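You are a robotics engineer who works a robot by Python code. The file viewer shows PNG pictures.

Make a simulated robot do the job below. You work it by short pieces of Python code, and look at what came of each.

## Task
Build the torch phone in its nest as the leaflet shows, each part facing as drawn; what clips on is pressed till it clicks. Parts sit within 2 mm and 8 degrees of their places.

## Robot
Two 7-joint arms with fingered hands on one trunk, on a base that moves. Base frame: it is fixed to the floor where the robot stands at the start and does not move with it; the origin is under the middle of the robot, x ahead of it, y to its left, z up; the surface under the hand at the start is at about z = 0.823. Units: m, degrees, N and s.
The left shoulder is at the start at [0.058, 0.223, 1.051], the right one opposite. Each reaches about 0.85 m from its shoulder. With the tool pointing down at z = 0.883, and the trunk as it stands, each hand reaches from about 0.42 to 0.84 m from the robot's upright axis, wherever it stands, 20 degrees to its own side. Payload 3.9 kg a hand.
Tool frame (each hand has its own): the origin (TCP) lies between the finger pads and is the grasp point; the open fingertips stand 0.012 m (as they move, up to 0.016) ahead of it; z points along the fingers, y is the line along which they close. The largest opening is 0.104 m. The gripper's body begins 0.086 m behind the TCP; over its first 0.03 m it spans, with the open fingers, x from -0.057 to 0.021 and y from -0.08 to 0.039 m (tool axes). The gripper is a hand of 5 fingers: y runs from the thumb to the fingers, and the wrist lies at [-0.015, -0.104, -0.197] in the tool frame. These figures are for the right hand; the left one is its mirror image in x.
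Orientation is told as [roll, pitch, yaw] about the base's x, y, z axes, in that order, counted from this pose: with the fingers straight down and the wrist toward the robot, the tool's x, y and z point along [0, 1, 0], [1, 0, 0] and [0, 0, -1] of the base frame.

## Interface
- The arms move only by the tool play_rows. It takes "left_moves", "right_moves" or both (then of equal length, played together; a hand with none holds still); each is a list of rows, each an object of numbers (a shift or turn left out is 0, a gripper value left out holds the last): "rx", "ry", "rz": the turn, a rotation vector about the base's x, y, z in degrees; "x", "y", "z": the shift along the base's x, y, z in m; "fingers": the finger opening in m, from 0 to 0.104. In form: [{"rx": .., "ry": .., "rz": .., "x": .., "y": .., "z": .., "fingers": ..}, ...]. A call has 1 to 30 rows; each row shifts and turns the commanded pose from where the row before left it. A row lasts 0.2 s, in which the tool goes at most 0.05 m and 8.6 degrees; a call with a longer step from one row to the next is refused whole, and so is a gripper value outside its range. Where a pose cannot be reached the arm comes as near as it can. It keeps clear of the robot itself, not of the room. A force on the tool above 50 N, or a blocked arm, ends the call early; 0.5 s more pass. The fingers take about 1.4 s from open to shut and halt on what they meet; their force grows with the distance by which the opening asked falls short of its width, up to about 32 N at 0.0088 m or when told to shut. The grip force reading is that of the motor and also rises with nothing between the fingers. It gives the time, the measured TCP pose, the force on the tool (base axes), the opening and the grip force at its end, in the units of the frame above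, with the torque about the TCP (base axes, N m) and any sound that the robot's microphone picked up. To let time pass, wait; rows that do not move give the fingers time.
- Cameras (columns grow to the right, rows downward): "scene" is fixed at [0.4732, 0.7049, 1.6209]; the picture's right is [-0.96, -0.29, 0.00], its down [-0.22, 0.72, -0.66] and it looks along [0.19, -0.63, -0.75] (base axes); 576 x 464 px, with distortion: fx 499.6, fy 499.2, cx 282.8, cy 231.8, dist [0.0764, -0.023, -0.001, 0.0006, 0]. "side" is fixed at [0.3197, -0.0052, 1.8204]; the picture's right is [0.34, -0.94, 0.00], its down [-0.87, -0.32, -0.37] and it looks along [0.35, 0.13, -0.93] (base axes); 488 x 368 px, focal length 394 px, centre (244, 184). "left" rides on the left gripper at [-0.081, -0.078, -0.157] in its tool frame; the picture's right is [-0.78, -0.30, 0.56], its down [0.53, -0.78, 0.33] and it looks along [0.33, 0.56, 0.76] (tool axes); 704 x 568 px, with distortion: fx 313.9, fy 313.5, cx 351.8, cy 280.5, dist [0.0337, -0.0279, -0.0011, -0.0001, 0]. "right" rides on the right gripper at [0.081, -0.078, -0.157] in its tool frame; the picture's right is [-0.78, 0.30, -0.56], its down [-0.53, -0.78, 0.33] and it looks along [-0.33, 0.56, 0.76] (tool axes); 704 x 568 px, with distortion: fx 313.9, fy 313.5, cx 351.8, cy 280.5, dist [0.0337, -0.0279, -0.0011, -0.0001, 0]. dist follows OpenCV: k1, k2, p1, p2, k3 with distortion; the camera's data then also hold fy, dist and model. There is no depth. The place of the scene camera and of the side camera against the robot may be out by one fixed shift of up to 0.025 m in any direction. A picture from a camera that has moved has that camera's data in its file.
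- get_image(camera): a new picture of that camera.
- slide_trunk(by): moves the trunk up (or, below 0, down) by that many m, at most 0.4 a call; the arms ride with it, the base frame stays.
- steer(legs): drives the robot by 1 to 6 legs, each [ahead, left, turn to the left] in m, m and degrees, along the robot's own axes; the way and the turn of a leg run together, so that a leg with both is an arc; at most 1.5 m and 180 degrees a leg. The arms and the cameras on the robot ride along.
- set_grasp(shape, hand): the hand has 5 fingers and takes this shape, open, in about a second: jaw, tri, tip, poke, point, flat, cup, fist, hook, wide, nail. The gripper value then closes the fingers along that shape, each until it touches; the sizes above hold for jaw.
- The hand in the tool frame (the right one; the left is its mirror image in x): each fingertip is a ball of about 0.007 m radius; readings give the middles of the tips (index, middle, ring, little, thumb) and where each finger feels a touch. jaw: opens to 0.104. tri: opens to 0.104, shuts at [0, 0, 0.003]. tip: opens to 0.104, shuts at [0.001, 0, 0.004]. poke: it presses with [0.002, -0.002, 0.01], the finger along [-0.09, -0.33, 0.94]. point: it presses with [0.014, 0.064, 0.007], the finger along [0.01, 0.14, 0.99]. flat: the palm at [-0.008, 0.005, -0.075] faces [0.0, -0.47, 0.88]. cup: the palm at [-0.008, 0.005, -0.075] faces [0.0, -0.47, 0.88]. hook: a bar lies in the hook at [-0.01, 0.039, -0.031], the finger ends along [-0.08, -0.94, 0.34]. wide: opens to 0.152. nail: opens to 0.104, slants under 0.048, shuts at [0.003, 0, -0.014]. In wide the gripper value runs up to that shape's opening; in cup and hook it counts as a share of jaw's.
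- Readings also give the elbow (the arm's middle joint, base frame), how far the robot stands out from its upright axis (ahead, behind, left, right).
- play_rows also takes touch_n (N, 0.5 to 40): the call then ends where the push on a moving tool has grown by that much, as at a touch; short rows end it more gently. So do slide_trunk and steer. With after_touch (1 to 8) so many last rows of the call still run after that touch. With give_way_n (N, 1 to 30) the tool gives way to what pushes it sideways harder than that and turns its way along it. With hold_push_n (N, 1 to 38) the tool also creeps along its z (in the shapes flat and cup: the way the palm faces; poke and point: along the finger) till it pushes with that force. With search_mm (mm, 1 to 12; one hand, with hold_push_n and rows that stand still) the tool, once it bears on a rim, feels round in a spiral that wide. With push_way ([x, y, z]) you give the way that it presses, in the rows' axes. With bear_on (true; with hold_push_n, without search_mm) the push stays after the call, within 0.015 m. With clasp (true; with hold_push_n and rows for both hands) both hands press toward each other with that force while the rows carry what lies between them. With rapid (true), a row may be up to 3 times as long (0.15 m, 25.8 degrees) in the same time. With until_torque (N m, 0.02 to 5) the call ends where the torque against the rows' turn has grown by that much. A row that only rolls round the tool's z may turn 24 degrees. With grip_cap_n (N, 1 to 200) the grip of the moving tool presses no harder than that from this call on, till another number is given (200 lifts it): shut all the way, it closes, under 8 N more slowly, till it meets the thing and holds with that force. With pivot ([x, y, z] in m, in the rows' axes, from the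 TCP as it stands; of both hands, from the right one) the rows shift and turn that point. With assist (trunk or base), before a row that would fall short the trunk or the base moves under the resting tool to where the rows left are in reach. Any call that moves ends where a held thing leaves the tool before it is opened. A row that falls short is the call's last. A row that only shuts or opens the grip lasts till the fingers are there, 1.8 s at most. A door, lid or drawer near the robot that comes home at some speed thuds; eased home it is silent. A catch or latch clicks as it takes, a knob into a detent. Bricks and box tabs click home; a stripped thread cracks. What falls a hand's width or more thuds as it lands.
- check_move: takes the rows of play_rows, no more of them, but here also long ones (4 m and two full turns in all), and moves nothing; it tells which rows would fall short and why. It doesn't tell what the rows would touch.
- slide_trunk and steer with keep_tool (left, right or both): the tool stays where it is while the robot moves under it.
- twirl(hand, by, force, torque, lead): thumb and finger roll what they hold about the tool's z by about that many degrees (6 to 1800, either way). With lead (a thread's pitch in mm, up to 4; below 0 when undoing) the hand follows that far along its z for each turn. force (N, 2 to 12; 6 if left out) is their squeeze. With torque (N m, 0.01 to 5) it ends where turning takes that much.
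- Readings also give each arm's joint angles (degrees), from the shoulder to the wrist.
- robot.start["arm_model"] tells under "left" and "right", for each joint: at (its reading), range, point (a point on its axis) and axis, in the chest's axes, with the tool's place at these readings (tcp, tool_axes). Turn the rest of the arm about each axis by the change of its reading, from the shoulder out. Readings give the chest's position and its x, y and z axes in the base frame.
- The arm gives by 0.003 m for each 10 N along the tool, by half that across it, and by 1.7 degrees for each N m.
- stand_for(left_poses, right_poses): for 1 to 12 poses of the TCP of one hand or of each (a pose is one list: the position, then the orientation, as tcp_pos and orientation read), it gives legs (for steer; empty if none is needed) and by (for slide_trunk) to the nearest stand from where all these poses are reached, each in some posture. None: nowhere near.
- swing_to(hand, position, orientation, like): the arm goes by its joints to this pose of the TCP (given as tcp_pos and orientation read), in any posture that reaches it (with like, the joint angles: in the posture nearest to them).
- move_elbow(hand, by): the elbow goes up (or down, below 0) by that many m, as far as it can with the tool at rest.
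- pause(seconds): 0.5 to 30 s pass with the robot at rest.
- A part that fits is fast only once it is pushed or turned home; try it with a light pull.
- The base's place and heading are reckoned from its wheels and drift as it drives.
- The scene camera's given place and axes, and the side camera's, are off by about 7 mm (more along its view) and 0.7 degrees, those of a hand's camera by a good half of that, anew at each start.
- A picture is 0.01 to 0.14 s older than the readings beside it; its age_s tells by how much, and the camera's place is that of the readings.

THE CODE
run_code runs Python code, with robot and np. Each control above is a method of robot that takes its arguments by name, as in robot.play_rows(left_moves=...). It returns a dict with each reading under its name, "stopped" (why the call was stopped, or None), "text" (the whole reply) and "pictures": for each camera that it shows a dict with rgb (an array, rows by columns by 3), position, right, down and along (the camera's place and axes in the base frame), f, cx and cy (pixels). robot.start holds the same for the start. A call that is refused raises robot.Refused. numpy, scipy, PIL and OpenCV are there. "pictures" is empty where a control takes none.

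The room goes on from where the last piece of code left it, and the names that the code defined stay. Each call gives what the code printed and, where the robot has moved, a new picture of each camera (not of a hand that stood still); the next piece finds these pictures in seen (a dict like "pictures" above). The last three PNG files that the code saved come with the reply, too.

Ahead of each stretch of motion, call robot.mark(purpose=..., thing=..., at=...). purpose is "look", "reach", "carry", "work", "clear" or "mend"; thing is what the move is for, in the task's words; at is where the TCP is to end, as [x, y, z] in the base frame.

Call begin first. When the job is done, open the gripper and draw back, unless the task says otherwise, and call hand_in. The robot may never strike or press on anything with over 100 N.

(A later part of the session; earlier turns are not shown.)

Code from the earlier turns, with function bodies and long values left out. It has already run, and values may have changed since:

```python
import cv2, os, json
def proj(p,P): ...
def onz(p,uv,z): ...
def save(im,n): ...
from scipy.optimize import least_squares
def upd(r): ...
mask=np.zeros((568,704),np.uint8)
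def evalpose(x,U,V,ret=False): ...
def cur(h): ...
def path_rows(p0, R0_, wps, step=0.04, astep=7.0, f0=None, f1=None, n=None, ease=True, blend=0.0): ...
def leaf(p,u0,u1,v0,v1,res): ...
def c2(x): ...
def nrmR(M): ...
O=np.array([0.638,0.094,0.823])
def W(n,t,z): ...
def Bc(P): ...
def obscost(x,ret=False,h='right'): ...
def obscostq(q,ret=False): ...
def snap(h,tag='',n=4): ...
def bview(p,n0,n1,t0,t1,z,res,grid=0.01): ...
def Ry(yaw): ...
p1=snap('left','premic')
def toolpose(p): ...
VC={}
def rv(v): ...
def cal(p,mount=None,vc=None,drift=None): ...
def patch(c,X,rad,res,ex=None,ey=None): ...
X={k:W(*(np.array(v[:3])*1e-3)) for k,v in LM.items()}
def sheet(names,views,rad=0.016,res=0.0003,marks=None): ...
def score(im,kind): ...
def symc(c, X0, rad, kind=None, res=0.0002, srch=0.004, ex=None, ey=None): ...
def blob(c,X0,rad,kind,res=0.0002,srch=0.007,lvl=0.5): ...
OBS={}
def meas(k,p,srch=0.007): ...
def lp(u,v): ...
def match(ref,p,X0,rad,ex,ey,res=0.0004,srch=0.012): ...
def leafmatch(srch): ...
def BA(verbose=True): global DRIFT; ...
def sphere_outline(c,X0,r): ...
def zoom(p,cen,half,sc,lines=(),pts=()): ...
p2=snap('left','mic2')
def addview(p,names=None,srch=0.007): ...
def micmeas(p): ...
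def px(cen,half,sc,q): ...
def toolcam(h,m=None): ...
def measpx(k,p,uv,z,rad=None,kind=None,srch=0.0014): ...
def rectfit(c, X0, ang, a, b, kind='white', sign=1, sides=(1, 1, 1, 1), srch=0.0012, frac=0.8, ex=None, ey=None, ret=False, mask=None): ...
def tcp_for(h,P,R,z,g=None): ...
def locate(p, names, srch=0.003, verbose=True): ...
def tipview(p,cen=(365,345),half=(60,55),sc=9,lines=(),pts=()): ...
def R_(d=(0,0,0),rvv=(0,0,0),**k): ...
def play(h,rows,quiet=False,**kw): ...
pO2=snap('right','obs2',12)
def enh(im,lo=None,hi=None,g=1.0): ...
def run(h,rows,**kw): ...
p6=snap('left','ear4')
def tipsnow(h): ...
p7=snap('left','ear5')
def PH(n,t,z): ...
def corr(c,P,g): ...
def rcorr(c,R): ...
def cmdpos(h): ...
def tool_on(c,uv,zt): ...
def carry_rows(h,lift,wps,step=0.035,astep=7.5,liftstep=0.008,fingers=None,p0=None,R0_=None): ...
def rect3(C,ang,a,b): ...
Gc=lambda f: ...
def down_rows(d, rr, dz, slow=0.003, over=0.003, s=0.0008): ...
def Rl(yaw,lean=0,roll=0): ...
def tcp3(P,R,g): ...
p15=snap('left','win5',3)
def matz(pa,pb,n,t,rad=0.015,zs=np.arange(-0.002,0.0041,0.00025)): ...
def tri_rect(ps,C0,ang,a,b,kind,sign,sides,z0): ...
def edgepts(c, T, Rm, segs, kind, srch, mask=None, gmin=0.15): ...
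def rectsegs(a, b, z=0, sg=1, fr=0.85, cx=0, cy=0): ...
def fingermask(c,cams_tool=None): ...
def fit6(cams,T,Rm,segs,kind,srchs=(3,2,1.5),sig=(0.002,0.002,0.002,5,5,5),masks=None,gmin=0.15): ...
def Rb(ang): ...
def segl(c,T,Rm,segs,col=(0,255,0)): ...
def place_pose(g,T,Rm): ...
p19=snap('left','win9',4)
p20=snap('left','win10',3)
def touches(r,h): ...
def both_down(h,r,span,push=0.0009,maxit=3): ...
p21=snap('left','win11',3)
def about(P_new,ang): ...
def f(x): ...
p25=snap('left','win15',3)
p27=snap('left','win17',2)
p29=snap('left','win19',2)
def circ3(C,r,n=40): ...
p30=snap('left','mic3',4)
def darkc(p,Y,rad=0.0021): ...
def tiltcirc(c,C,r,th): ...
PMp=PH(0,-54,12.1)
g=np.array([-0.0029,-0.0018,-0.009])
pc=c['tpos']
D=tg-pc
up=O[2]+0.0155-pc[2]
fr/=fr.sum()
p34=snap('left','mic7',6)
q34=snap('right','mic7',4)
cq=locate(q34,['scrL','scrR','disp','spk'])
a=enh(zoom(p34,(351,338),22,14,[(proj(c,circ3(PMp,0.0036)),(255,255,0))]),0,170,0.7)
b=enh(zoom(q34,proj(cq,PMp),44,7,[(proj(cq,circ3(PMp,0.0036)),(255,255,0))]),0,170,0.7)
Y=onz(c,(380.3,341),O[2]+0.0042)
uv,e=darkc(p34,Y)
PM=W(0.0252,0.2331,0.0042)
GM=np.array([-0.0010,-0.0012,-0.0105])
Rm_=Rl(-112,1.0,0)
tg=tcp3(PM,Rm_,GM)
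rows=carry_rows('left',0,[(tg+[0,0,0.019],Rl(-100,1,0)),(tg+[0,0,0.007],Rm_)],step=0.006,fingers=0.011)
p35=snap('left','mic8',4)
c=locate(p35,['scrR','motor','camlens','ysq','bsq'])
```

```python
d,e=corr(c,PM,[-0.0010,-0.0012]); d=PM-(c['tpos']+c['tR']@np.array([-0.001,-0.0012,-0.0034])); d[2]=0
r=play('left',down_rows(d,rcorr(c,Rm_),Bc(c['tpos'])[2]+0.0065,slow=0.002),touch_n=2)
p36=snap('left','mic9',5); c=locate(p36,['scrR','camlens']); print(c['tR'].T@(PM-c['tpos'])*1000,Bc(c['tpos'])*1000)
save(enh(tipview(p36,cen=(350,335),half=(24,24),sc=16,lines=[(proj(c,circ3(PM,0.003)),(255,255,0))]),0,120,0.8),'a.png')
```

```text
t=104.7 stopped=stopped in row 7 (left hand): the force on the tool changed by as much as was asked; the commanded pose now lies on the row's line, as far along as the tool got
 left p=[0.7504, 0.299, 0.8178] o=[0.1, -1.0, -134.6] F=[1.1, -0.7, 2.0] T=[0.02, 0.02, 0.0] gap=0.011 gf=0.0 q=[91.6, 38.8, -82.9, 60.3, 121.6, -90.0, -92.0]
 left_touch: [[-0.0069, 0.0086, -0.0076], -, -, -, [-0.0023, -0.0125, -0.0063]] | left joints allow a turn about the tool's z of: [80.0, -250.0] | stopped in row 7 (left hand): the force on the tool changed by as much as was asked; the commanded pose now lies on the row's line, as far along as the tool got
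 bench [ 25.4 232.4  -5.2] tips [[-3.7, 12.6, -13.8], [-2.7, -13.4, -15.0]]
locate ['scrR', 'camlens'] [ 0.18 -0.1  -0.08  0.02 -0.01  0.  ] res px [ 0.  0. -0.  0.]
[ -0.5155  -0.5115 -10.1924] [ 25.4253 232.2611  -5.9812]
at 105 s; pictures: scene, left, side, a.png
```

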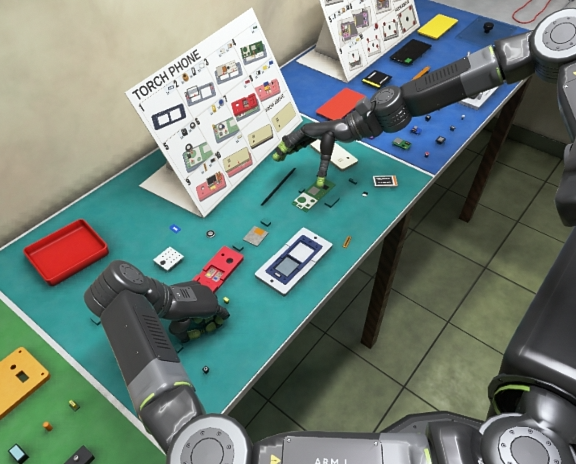

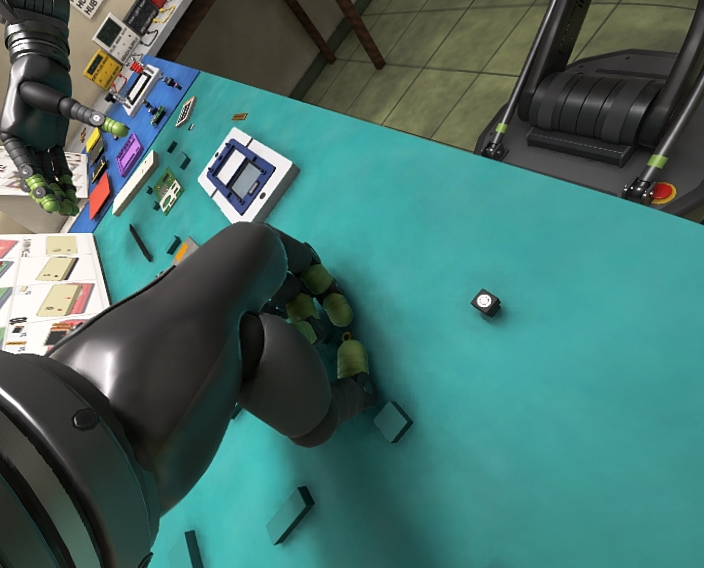

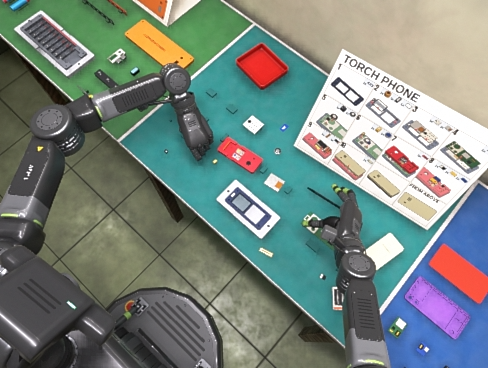

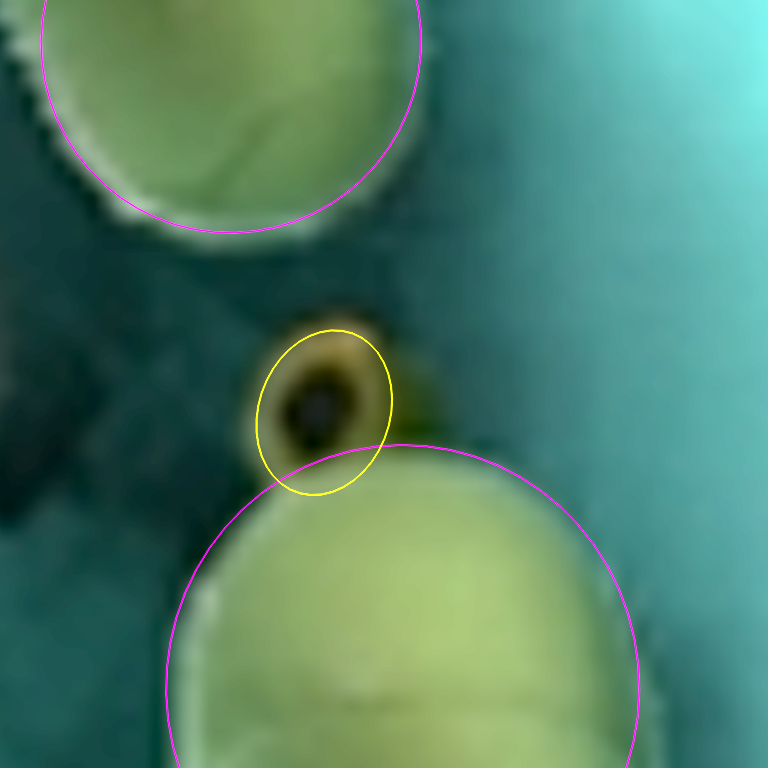

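```python
d=c['tR']@np.array([0.0009,0.0006,0]); d[2]=0.0008
r=play('left',[R_(d),R_(),dict(fingers=0.0)],grip_cap_n=1.2)
p37=snap('left','mic10',5); c=locate(p37,['scrR','camlens']); print(c['tR'].T@(PM-c['tpos'])*1000,Bc(c['tpos'])*1000)
r=play('left',[R_([0,0,0.001]),R_([0,0,0.0012])])
p38=snap('left','mic11',5); c2=locate(p38,['scrR','camlens']); print(Bc(c2['tpos'])*1000)
ov=[(proj(c,circ3(PM,0.003)),(255,255,0))]
save(np.hstack([enh(zoom(p,(350,337),18,18,ov),0,120,0.8) for p in (p37,p38)]),'a.png')
```

```text
t=105.9 stopped=None
 left p=[0.7488, 0.2973, 0.8168] o=[0.1, -1.0, -134.6] F=[0.0, -0.4, -0.4] T=[-0.02, 0.03, -0.01] gap=0.0031 gf=1.4 q=[91.6, 38.6, -82.9, 60.4, 121.6, -89.9, -91.8]
 left joints allow a turn about the tool's z of: [80.0, -250.0]
 bench [ 24.6 230.2  -6.2] tips [[-4.7, 6.9, -13.7], [-2.6, -11.1, -14.4]]
locate ['scrR', 'camlens'] [ 0.83 -0.4  -0.08  0.01  0.   -0.02] res px [ 0.   0.  -0.1  0.1]
[-1.2541 -2.2007 -9.4432] [ 25.4802 230.4364  -5.203 ]
t=106.5 stopped=stopped in row 1 (left hand): the held thing left the tool; the commanded pose is now the measured one
 left p=[0.749, 0.2977, 0.8168] o=[0.1, -1.0, -134.5] F=[0.0, -0.5, 1.1] T=[0.01, 0.03, 0.02] gap=0.0013 gf=1.1 q=[91.6, 38.7, -82.9, 60.4, 121.6, -89.9, -91.8]
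 left_touch: [[0.0005, 0.0017, -0.008], -, -, -, [-0.0023, -0.0051, -0.0099]] | left joints allow a turn about the tool's z of: [80.0, -250.0] | stopped in row 1 (left hand): the held thing left the tool; the commanded pose is now the measured one
 bench [ 24.6 230.7  -6.2] tips [[-4.1, 5.5, -13.1], [-2.6, -11.1, -14.4]]
locate ['scrR', 'camlens'] [ 0.88 -0.31 -0.1   0.    0.   -0.04] res px [ 0.  -0.  -0.1  0.1]
[ 25.5221 230.9802  -5.2278]
at 107 s; pictures: scene, left, side, a.png
```

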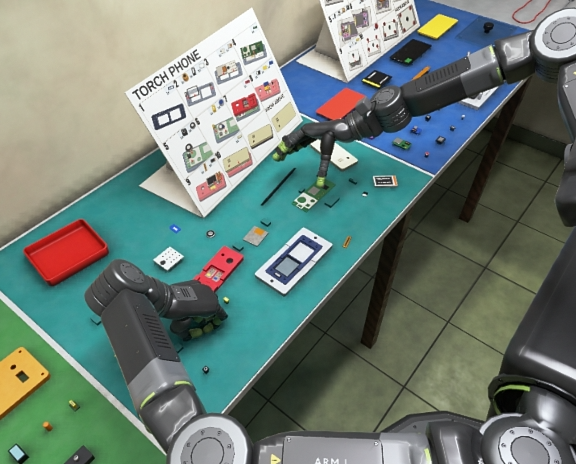

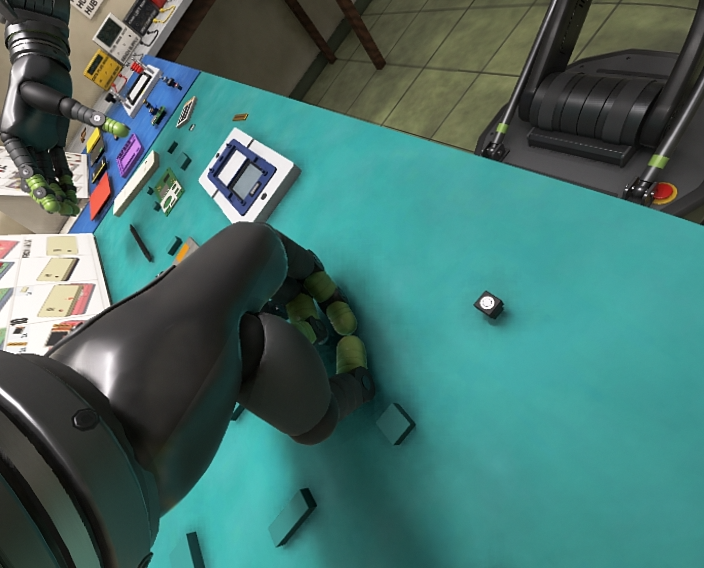

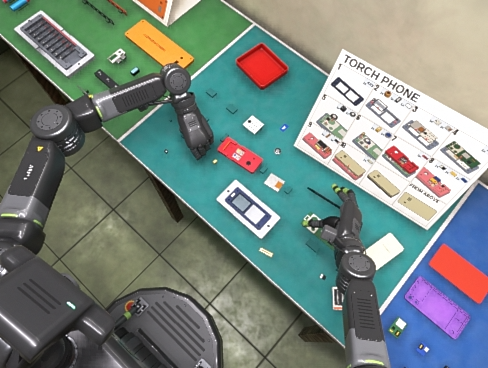

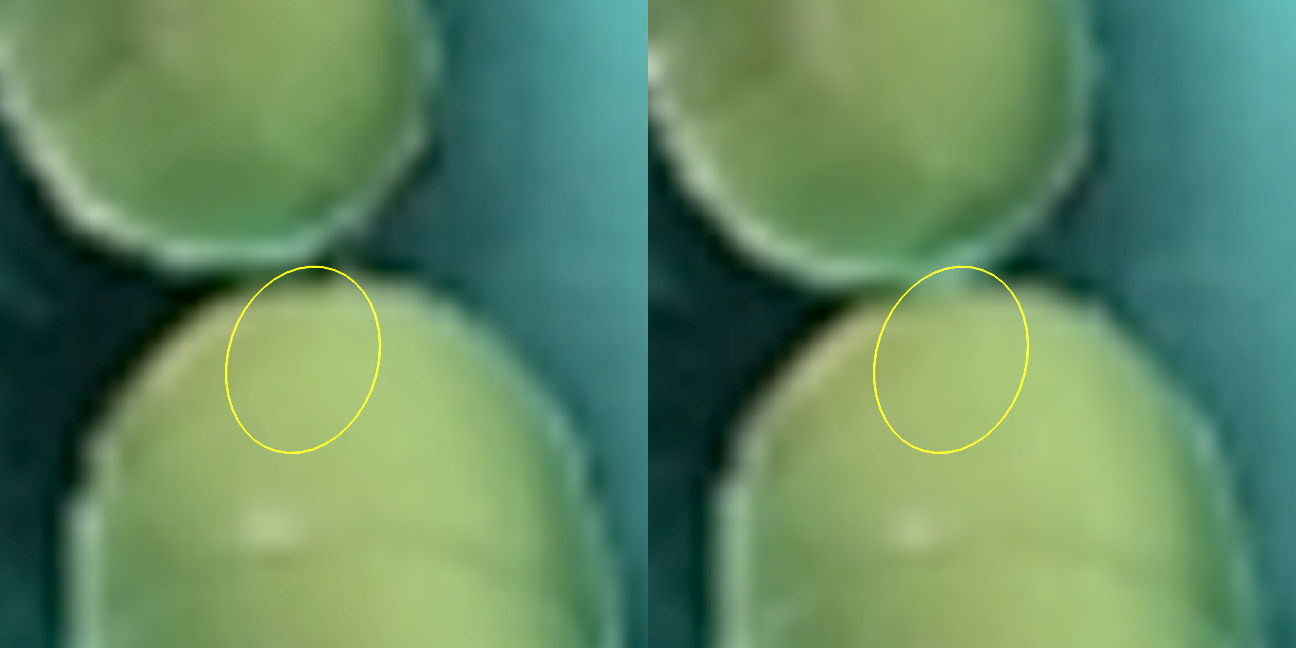

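```python
g=np.array([-0.001,-0.0017,-0.008]); Rn=Rl(-90,1.0,0); pc=c2['tpos']; z0=Bc(pc)[2]+0.0032
def via(n,t,z,R): q_=tcp3(W(n,t,0),R,g); q_[2]=O[2]+z; return q_,R
robot.mark(purpose='carry',thing='the microphone, to its pocket in the shell',at=via(-0.0052,-0.0552,0.0055,Rn)[0].round(3).tolist())
r=play('left',[R_(fingers=0.0),R_()],grip_cap_n=2)
rows=[R_([0,0,0.0012]),R_([0,0,0.002])]+path_rows(pc+[0,0,0.0032],c2['tR'],[via(-0.045,0.135,z0,Rl(-108,1,0)),via(-0.059,0.095,z0,Rl(-96,1,0)),via(-0.059,0.05,z0,Rn),via(-0.058,-0.052,z0,Rn)],step=0.03)
print(len(rows)); r=run('left',rows)
p39=snap('left','mic12',3); c=locate(p39,['scrL','scrR','disp']); print(Bc(c['tpos'])*1000)
save(enh(zoom(p39,(355,340),30,12),0,170,0.8),'a.png')
```

```text
t=107.2 stopped=None
 left p=[0.749, 0.2976, 0.8165] o=[0.1, -1.0, -134.6] F=[-0.1, 0.0, -0.1] T=[-0.01, 0.0, 0.03] gap=0.0016 gf=2.1 q=[91.6, 38.7, -82.9, 60.4, 121.6, -89.9, -91.8]
 left_touch: [[0.0006, 0.0005, -0.0075], -, -, -, [0.0, -0.0059, -0.0082]] | left joints allow a turn about the tool's z of: [80.0, -250.0]
 bench [ 24.6 230.6  -6.5] tips [[-4.1, 5.5, -13.1], [-2.6, -11.1, -14.4]]
14
t=110.5 stopped=None
 left p=[0.564, 0.0642, 0.8194] o=[-0.1, -0.7, -112.7] F=[-0.5, -0.7, 0.8] T=[-0.02, 0.0, 0.0] gap=0.0014 gf=1.9 q=[94.8, 21.8, -90.7, 92.1, 101.2, -52.9, -26.1]
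 left_touch: [[-0.0002, 0.0006, -0.0081], -, -, -, [-0.0002, -0.0046, -0.0091]] | left joints allow a turn about the tool's z of: [140.0, -190.0]
 bench [-57.  -55.9  -3.6] tips [[-4.1, 5.5, -13.1], [-2.6, -11.1, -14.4]]
locate [] [0. 0. 0. 0. 0. 0.] res px []
[-56.3706 -55.257   -3.0189]
at 111 s; pictures: scene, left, side, a.png
```

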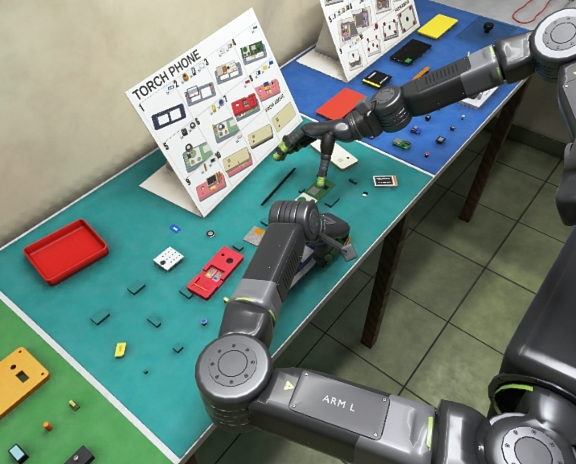

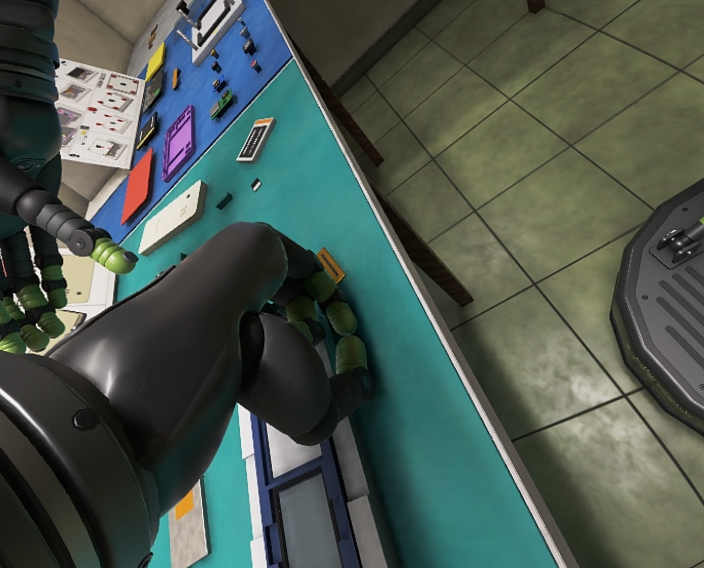

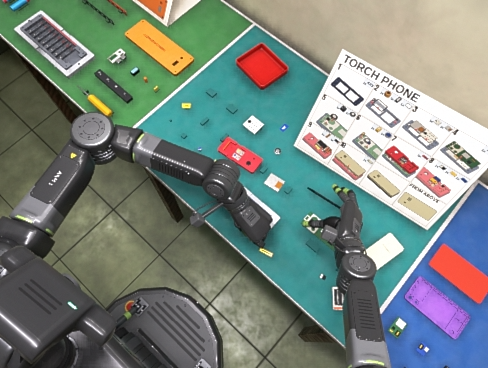

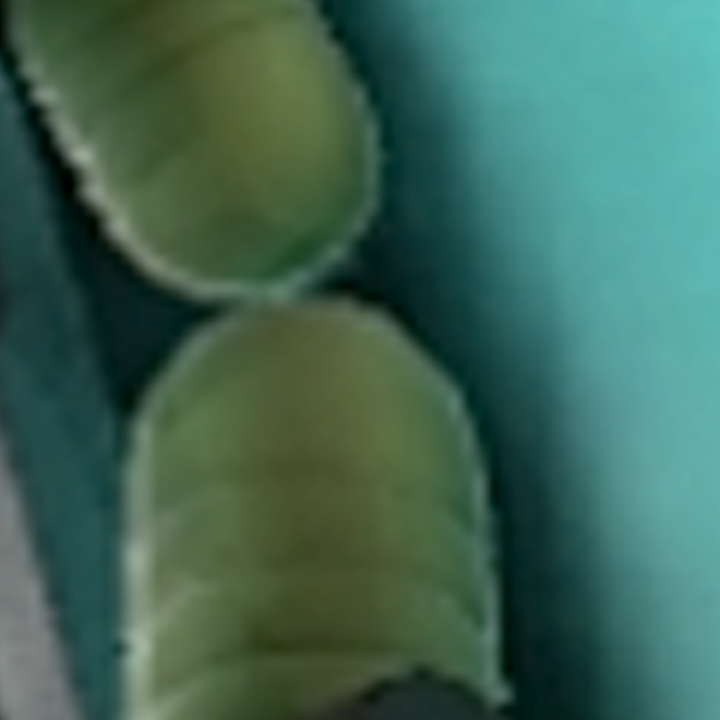

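```python
Rc=lambda f:f[...,0]
ZN=0.0109
for p in (p7,p20,p21,p25,p27,p29,pO2,p6,p15,p34,p19):
    cc=cal(p); m=fingermask(cc)|(mask[:,::-1] if p['cam']=='left' else mask)
    f=rectfit(cc,W(-0.0048,-0.001,ZN),90,0.082,0.039,Rc,1,((-0.8,0.8),(0.3,0.9),(-0.8,0.8),(0.3,0.9)),srch=0.0015,mask=m); print(p['tag'],f['b'],f['ang'],f['size'],f['n'],f['rms'])
```

```text
ear5 [-5.26 -1.94 10.9 ] 89.97 [164.    77.78] [103, 81, 0, 81] 0.06
win10 [-5.09 -2.31 10.9 ] 89.97 [164.    77.62] [103, 81, 0, 81] 0.08
win11 [-5.18 -2.41 10.9 ] 89.95 [164.    77.63] [103, 81, 0, 81] 0.08
win15 [-5.06 -0.92 10.9 ] 89.97 [161.2   77.71] [102, 80, 99, 80] 0.11
win17 [-5.44  0.19 10.9 ] 89.98 [164.    79.08] [0, 6, 105, 6] 0.18
win19 [-3.59  0.17 10.9 ] 90.01 [164.  78.] [0, 0, 104, 8] 0.14
obs2 [-4.71 -1.49 10.9 ] 89.95 [161.65  77.8 ] [103, 80, 79, 80] 0.07
ear4 [-5.2  -0.54 10.9 ] 90.11 [161.73  77.74] [103, 80, 103, 80] 0.16
win5 [-4.55  0.41 10.9 ] 90.36 [164.  78.] [0, 77, 103, 0] 0.33
mic7 [-5.02 -1.14 10.9 ] 89.97 [164.    77.64] [103, 81, 0, 81] 0.14
win9 [-4.93 -0.82 10.9 ] 89.79 [161.87  78.45] [42, 80, 104, 3] 0.16
at 111 s; pictures: none, as the robot has not moved
```

```python
NT=W(-0.00495,-0.00095,ZN); NR=Rb(89.97); a_,b_=0.08085,0.03888
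NSEG=[(np.array(p+(0,)),np.array(q_+(0,)),-1) for p,q_ in [((a_,-0.033),(a_,0.033)),((0.075,b_),(0.024,b_)),((-0.024,b_),(-0.075,b_)),((-a_,0.033),(-a_,-0.033)),((-0.075,-b_),(-0.024,-b_)),((0.024,-b_),(0.075,-b_))]]
def handmask(c):
    m=fingermask(c)|cv2.dilate(mask[:,::-1].copy() if c['cam']=='left' else mask,np.ones((9,9),np.uint8)); return m
def locate2(p,names=(),srch=0.003):
    c=locate(p,names,srch,verbose=False); ob={k:OBS[(k,p['id'])] for k in names if (k,p['id']) in OBS}; sv=np.r_[[0.00035]*3,[np.radians(0.07)]*3]; m=handmask(c)
    for s in (2.5,1.5):
        E=edgepts(c,NT,NR,NSEG,Rc,s,m,gmin=1.2)
        if not E: break
        Pb=NT+np.array([e[0] for e in E])@NR.T; U=np.array([e[1] for e in E]); N=np.array([e[2] for e in E])
        def f(v):
            cc=cal(p,vc=v); return np.r_[v/sv,np.ravel([(proj(cc,X[k])-ob[k])/0.15 for k in ob]),((proj(cc,Pb)-U)*N).sum(1)/0.6]
        o=least_squares(f,VC[p['id']],x_scale=1e-3,loss='soft_l1',f_scale=1.5); VC[p['id']]=o.x; c=cal(p)
    print('locate2',list(ob),[sum(1 for e in E if e[3]==i) for i in range(6)],(VC[p['id']]*np.r_[[1000]*3,[57.3]*3]).round(2),'med',np.median(np.abs(o.fun[6:])*0.6).round(2) if E else None)
    return c
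c=locate2(p39,['disp']); print(Bc(c['tpos'])*1000)
g=np.array([0.0,-0.0022,-0.008]); PMp=W(-0.0050,-0.0550,0.0121)
tg=tcp3(PMp,Rn,g); tg[2]=O[2]+0.0088; D=tg-c['tpos']; D[2]=0; up=0.0138-Bc(c['tpos'])[2]; rr=rcorr(c,Rn); print(D*1000,up,rr)
r=play('left',[R_([0,0,0.008]),R_(D*0.03+[0,0,up-0.009],rr),R_(D*0.27+[0,0,0.001]),R_(D*0.42),R_(D*0.24),R_(D*0.04+[0,0,-0.003]),R_([0,0,-0.002])])
p40=snap('left','mic13',4); c=locate2(p40,['disp','scrR']); print(Bc(c['tpos'])*1000,'pocket in tool',c['tR'].T@(PMp-c['tpos'])*1000)
save(enh(zoom(p40,(365,335),40,10,[(proj(c,circ3(PMp,0.0036)),(255,255,0)),(proj(c,circ3(PH(-17.3,-53,12.1),0.0027)),(255,255,0))]+segl(c,NT,NR,NSEG)),0,170,0.8),'a.png')
```

```text
locate2 [] [0, 43, 24, 0, 17, 8] [-0.12  0.05 -0.12  0.05 -0.01 -0.11] med 0.11
[-56.4992 -55.2581  -3.1425]
[ 46.7826 -21.6306   0.    ] 0.016942498970102658 [-0.3243  0.1019  0.2988]
t=113.0 stopped=None
 left p=[0.6113, 0.0447, 0.8311] o=[-0.1, -1.3, -112.3] F=[0.0, 0.5, -0.1] T=[0.01, -0.03, 0.01] gap=0.0014 gf=2.0 q=[93.9, 17.9, -86.4, 79.0, 105.7, -58.2, -35.5]
 left_touch: [[-0.0004, 0.0013, -0.0082], -, -, -, [0.0001, -0.0054, -0.0088]] | left joints allow a turn about the tool's z of: [70.0, -190.0]
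 bench [ -5.8 -55.8   8.1] tips [[-4.1, 5.5, -13.1], [-2.6, -11.1, -14.4]]
locate2 ['disp'] [0, 75, 57, 31, 0, 32] [ 0.05 -0.05  0.82  0.07  0.05  0.03] med 0.09
[ -5.5023 -56.0843   9.9043] pocket in tool [ 0.5    -1.0332 -2.2207]
at 113 s; pictures: scene, left, side, a.png
```

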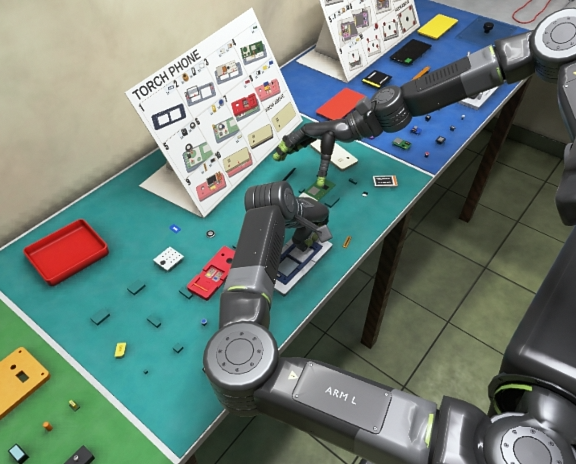

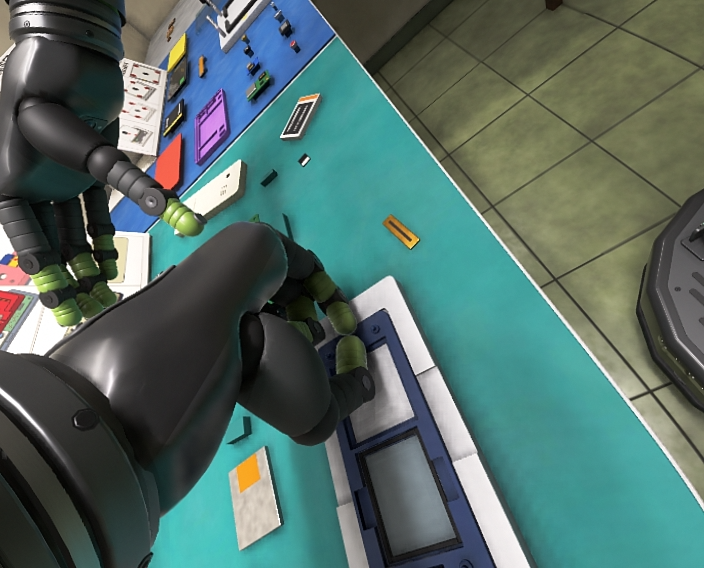

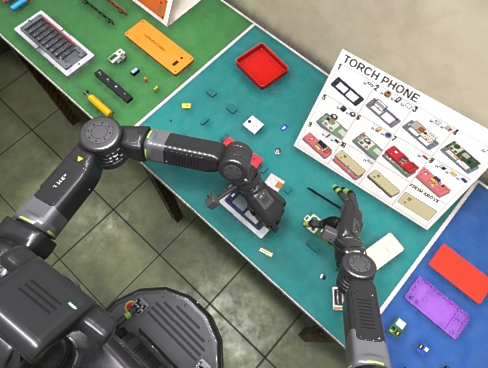

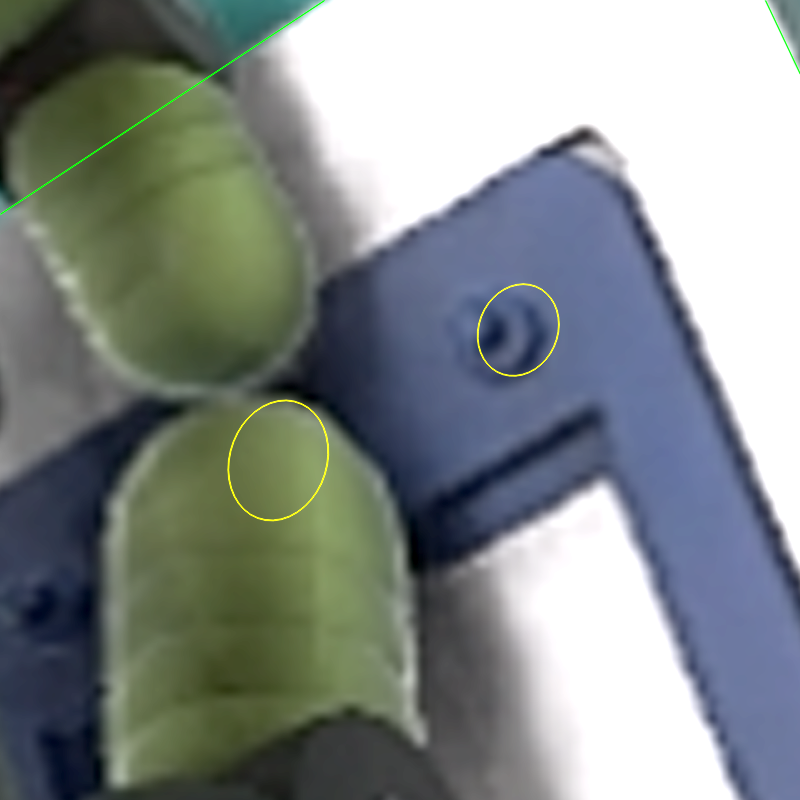

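```python
def ovl(im,n0,n1,t0,t1,res,curves,col=(255,255,0)):
    for cv_ in curves:
        b=Bc(cv_); pts=np.stack([(t1-b[:,1])/res,(n1-b[:,0])/res],1); cv2.polylines(im,[np.round(pts*16).astype(np.int32)],False,col,1,cv2.LINE_AA,4)
    return im
cur_=[circ3(PMp,0.0036),circ3(PH(-17.3,-53,12.1),0.0027),circ3(PH(17.3,-53,12.1),0.0027),rect3(PH(0,-24,12.1),90,0.023,0.021),rect3(PH(0,0,12.1),90,0.063,0.027)]
box=(-0.04,0.025,-0.07,-0.04)
ims=[ovl(enh(bview(cc,*box,0.0121,0.00007,0.005),0,170,0.8),*box,0.00007,cur_) for cc in (c,cal(p29),cal(p21))]
save(np.hstack(ims),'a.png')
```

```text
at 113 s; pictures: a.png
```

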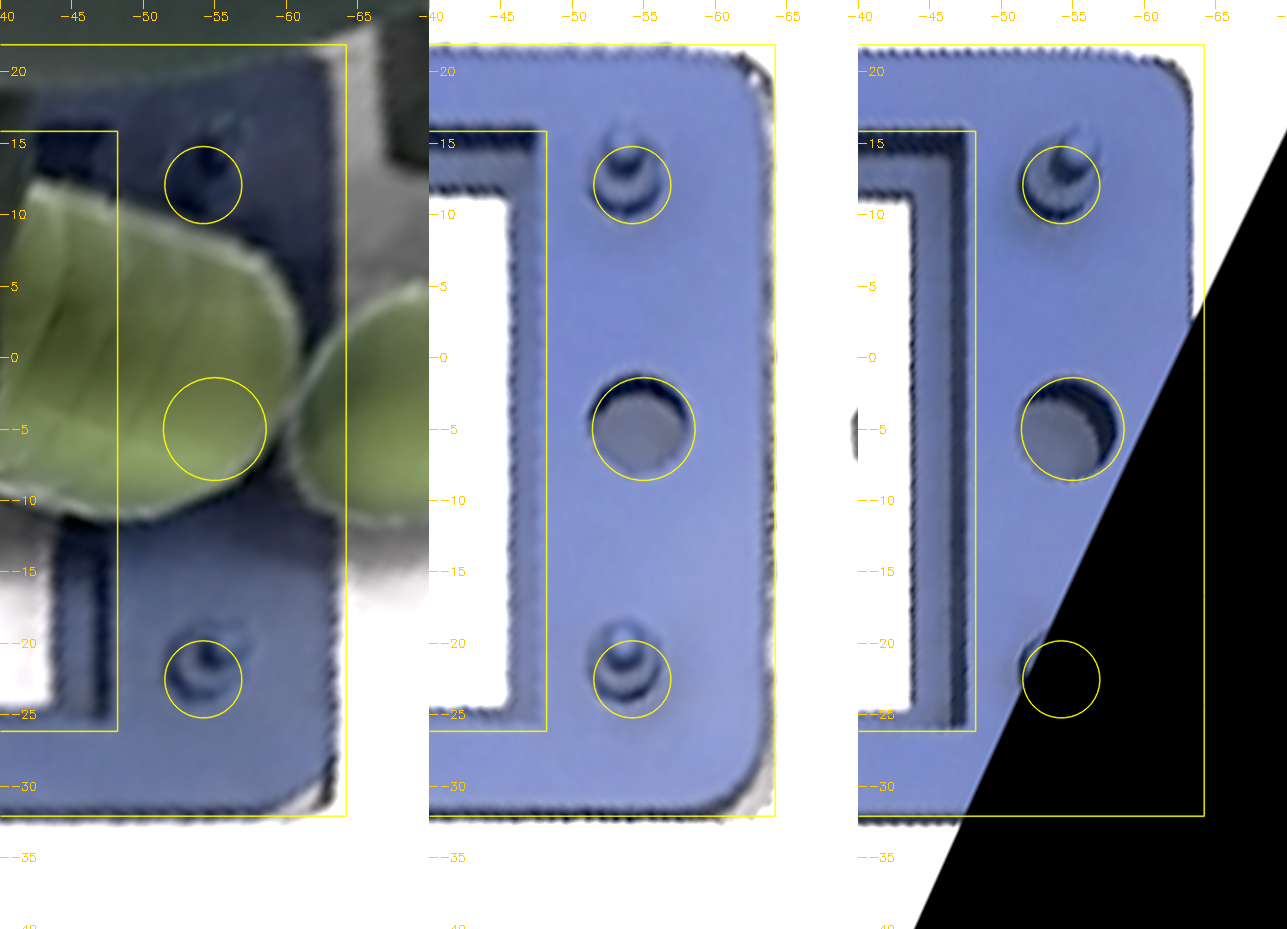

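```python
PMp=W(-0.00472,-0.0548,0.0121); g=np.array([0.0,-0.0021,-0.006])
d=PMp-(c['tpos']+c['tR']@g); d[2]=0; print(d*1000)
r=play('left',[R_(d+[0,0,-0.0012]),R_([0,0,-0.0008])])
p41=snap('left','mic14',3); c=locate2(p41,['disp','scrR']); print(Bc(c['tpos'])*1000,'pocket in tool',c['tR'].T@(PMp-c['tpos'])*1000)
d=PMp-(c['tpos']+c['tR']@g); d[2]=0; print(d*1000)
if np.linalg.norm(d)<0.0003: d*=0
r=play('left',[R_(d+[0,0,-0.0004])]+[R_([0,0,-0.0006])]*6,touch_n=1.5)
p42=snap('left','mic15',3); c=locate2(p42,['disp','scrR']); print(Bc(c['tpos'])*1000,'pocket in tool',c['tR'].T@(PMp-c['tpos'])*1000)
```

```text
[ 0.3513 -1.1704  0.    ]
t=113.5 stopped=None
 left p=[0.6116, 0.0422, 0.8299] o=[-0.2, -1.1, -112.2] F=[0.5, -0.3, 0.8] T=[0.0, -0.01, -0.01] gap=0.0014 gf=1.9 q=[94.8, 17.7, -87.8, 78.6, 107.0, -57.3, -36.0]
 left_touch: [[-0.0005, 0.0017, -0.0079], -, -, -, [-0.0002, -0.0052, -0.0095]] | left joints allow a turn about the tool's z of: [70.0, -190.0]
 bench [ -4.6 -58.    6.9] tips [[-4.1, 5.5, -13.1], [-2.6, -11.1, -14.4]]
locate2 ['disp'] [0, 73, 57, 29, 0, 31] [-0.41 -0.22  0.12  0.06  0.09 -0.01] med 0.07
[ -4.5387 -57.0095   8.3225] pocket in tool [-0.1862 -2.1327 -3.8212]
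[-0.1851  0.0628  0.    ]
t=115.0 stopped=stopped in row 5 (left hand): the force on the tool changed by as much as was asked; the commanded pose now lies on the row's line, as far along as the tool got
 left p=[0.6116, 0.044, 0.8289] o=[-0.2, -1.3, -112.3] F=[0.7, 0.6, 0.6] T=[0.0, 0.01, 0.04] gap=0.0016 gf=1.2 q=[94.5, 17.6, -87.8, 78.6, 106.8, -57.2, -36.1]
 left_touch: [[-0.0026, 0.0025, -0.0076], -, -, -, [-0.0002, -0.0045, -0.0086]] | left joints allow a turn about the tool's z of: [70.0, -190.0] | stopped in row 5 (left hand): the force on the tool changed by as much as was asked; the commanded pose now lies on the row's line, as far along as the tool got
 bench [ -5.3 -56.3   5.9] tips [[-4.1, 5.5, -13.1], [-2.6, -11.1, -14.4]]
locate2 ['disp'] [0, 72, 58, 27, 0, 30] [ 0.01 -0.92  0.2   0.05  0.07  0.  ] med 0.07
[ -4.6903 -57.2201   6.4828] pocket in tool [-0.0472 -2.2959 -5.669 ]
at 115 s; pictures: scene, left, side
```

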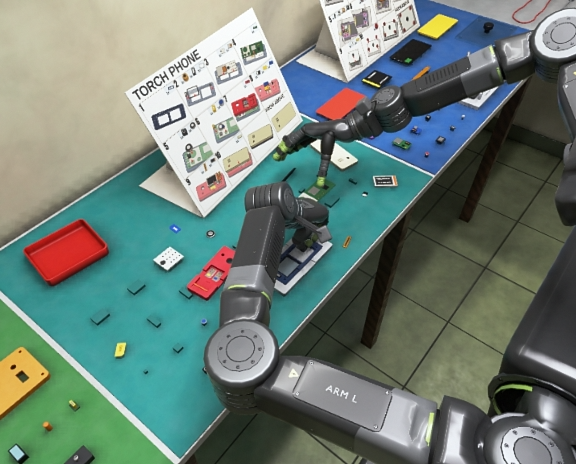

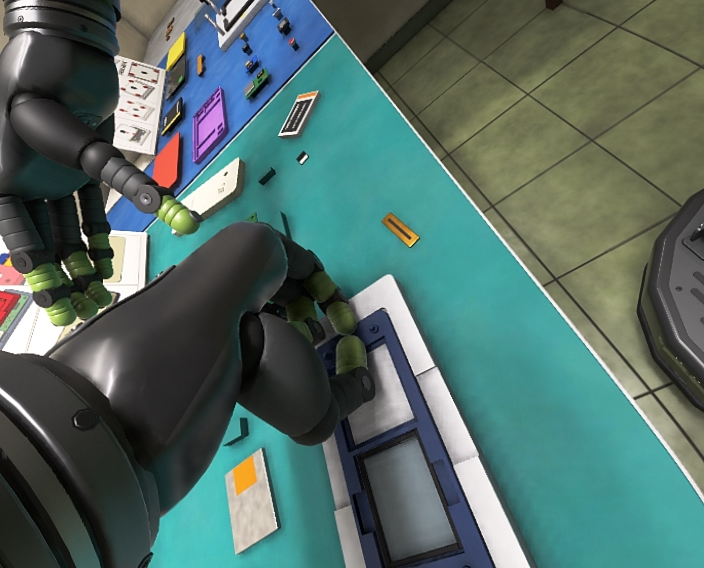

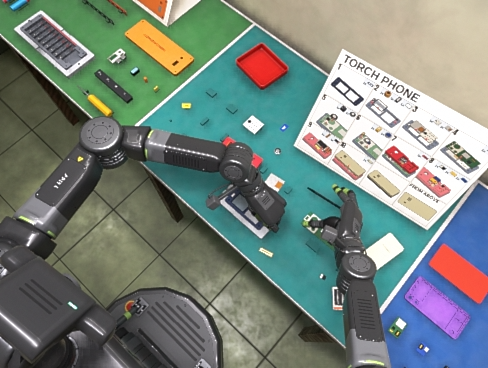

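```python
r=play('left',[dict(fingers=0.012),R_()])
p43=snap('left','mic16',4); c=locate2(p43,['disp','scrR'])
save(enh(zoom(p43,(352,335),22,16,[(proj(c,circ3(PMp,0.0035)),(255,255,0))]),0,120,0.8),'a.png')
```

```text
t=116.8 stopped=None
 left p=[0.6117, 0.0439, 0.8287] o=[-0.2, -1.3, -112.3] F=[-0.1, 0.1, 0.4] T=[0.02, -0.01, 0.01] gap=0.0127 gf=0.1 q=[94.5, 17.6, -87.8, 78.6, 106.8, -57.2, -36.0]
 left joints allow a turn about the tool's z of: [70.0, -190.0]
 bench [ -5.1 -56.4   5.7] tips [[-2.5, 13.9, -13.2], [-3.1, -13.5, -14.9]]
locate2 ['disp'] [0, 72, 58, 26, 0, 30] [-0.01 -0.93  0.28  0.05  0.08  0.01] med 0.07
at 117 s; pictures: scene, left, side, a.png
```

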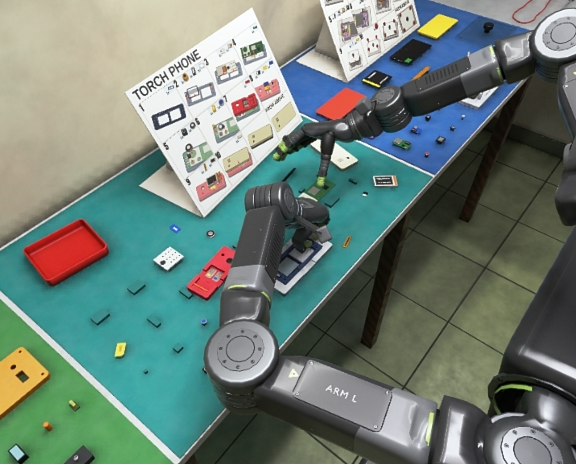

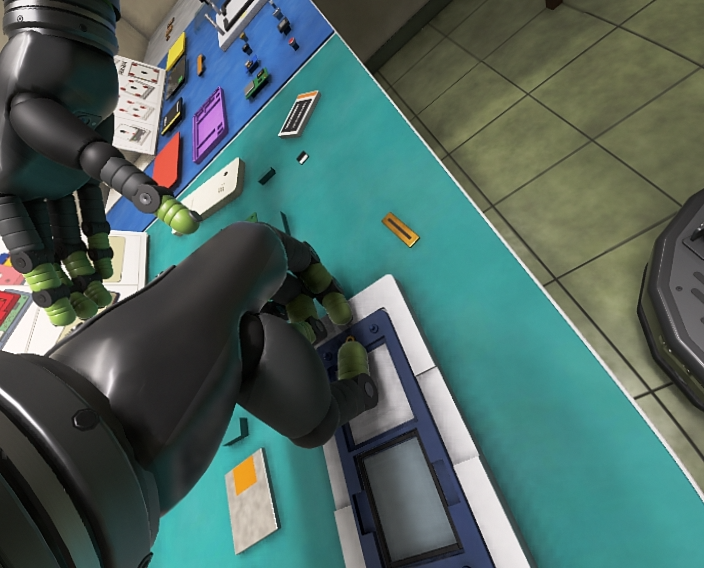

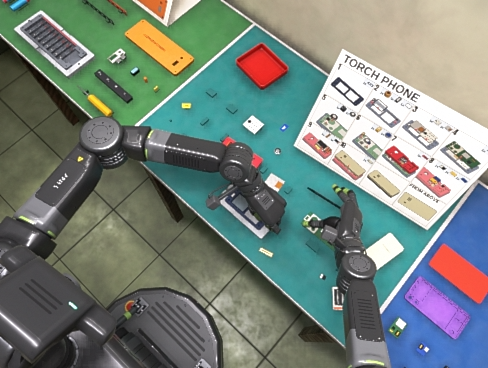

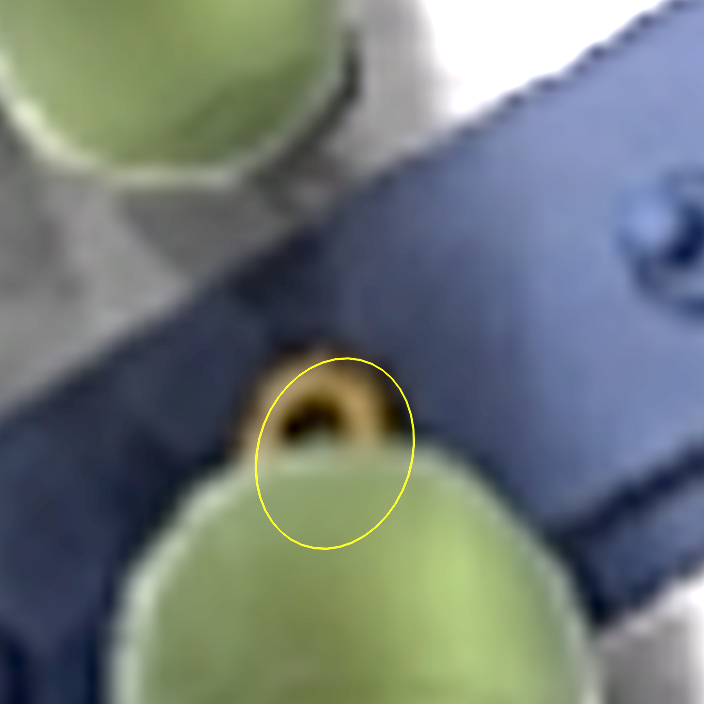

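```python
for p in (p43,p21,p29,pO2,p7,p25):
    cc=cal(p); f=rectfit(cc,W(0.098,-0.004,0.0032),97,0.0222,0.0183,Rc,1,srch=0.003); f=rectfit(cc,f['C'],f['ang'],0.0222,0.0183,Rc,1,srch=0.0012); print(p['tag'],f['b'],f['ang'],f['size'],f['n'],f['rms'])
for p in (p1,p2,p30,pO2,p25):
    cc=cal(p); f=rectfit(cc,W(0.1955,0.160,0.0114),90,0.0225,0.0205,Rc,1,srch=0.003); print('key',p['tag'],f['b'],f['ang'],f['size'],f['n'],f['rms'])
a=np.hstack([enh(zoom(p43,(255,497),60,5)),enh(zoom(p21,(482,100),60,5))])
b=np.hstack([enh(zoom(p2,(515,40),50,6)),enh(zoom(p30,(298,130),30,10))])
save(np.vstack([a,b]),'a.png')
```

```text
mic16 [96.48 -3.78  3.2 ] 97.34 [44.91 34.06] [45, 57, 45, 45] 0.27
win11 [96.01 -3.73  3.2 ] 97.59 [44.76 34.22] [45, 52, 45, 42] 0.24
win19 [95.97 -3.83  3.2 ] 97.94 [44.72 34.8 ] [46, 54, 46, 42] 0.3
obs2 [99.64 -3.3   3.2 ] 97.64 [45.05 37.7 ] [49, 42, 49, 36] 0.26
ear5 [96.   -3.71  3.2 ] 97.44 [44.89 34.45] [46, 58, 46, 42] 0.25
win15 [96.34 -3.78  3.2 ] 97.6 [44.81 34.33] [46, 54, 46, 42] 0.26
key premic [195.32 159.19  11.4 ] 90.07 [45.38 41.57] [55, 60, 55, 60] 0.12
key mic2 [195.37 159.14  11.4 ] 90.07 [45.28 41.58] [55, 60, 30, 58] 0.1
key mic3 [194.97 159.09  11.4 ] 90.12 [45.89 42.3 ] [56, 61, 56, 61] 0.31
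key obs2 [195.4  159.03  11.4 ] 90.08 [46.14 42.1 ] [56, 61, 56, 61] 0.26
key win15 [195.07 158.7   11.4 ] 90.6 [45.64 41.86] [55, 60, 55, 60] 0.22
at 117 s; pictures: a.png
```

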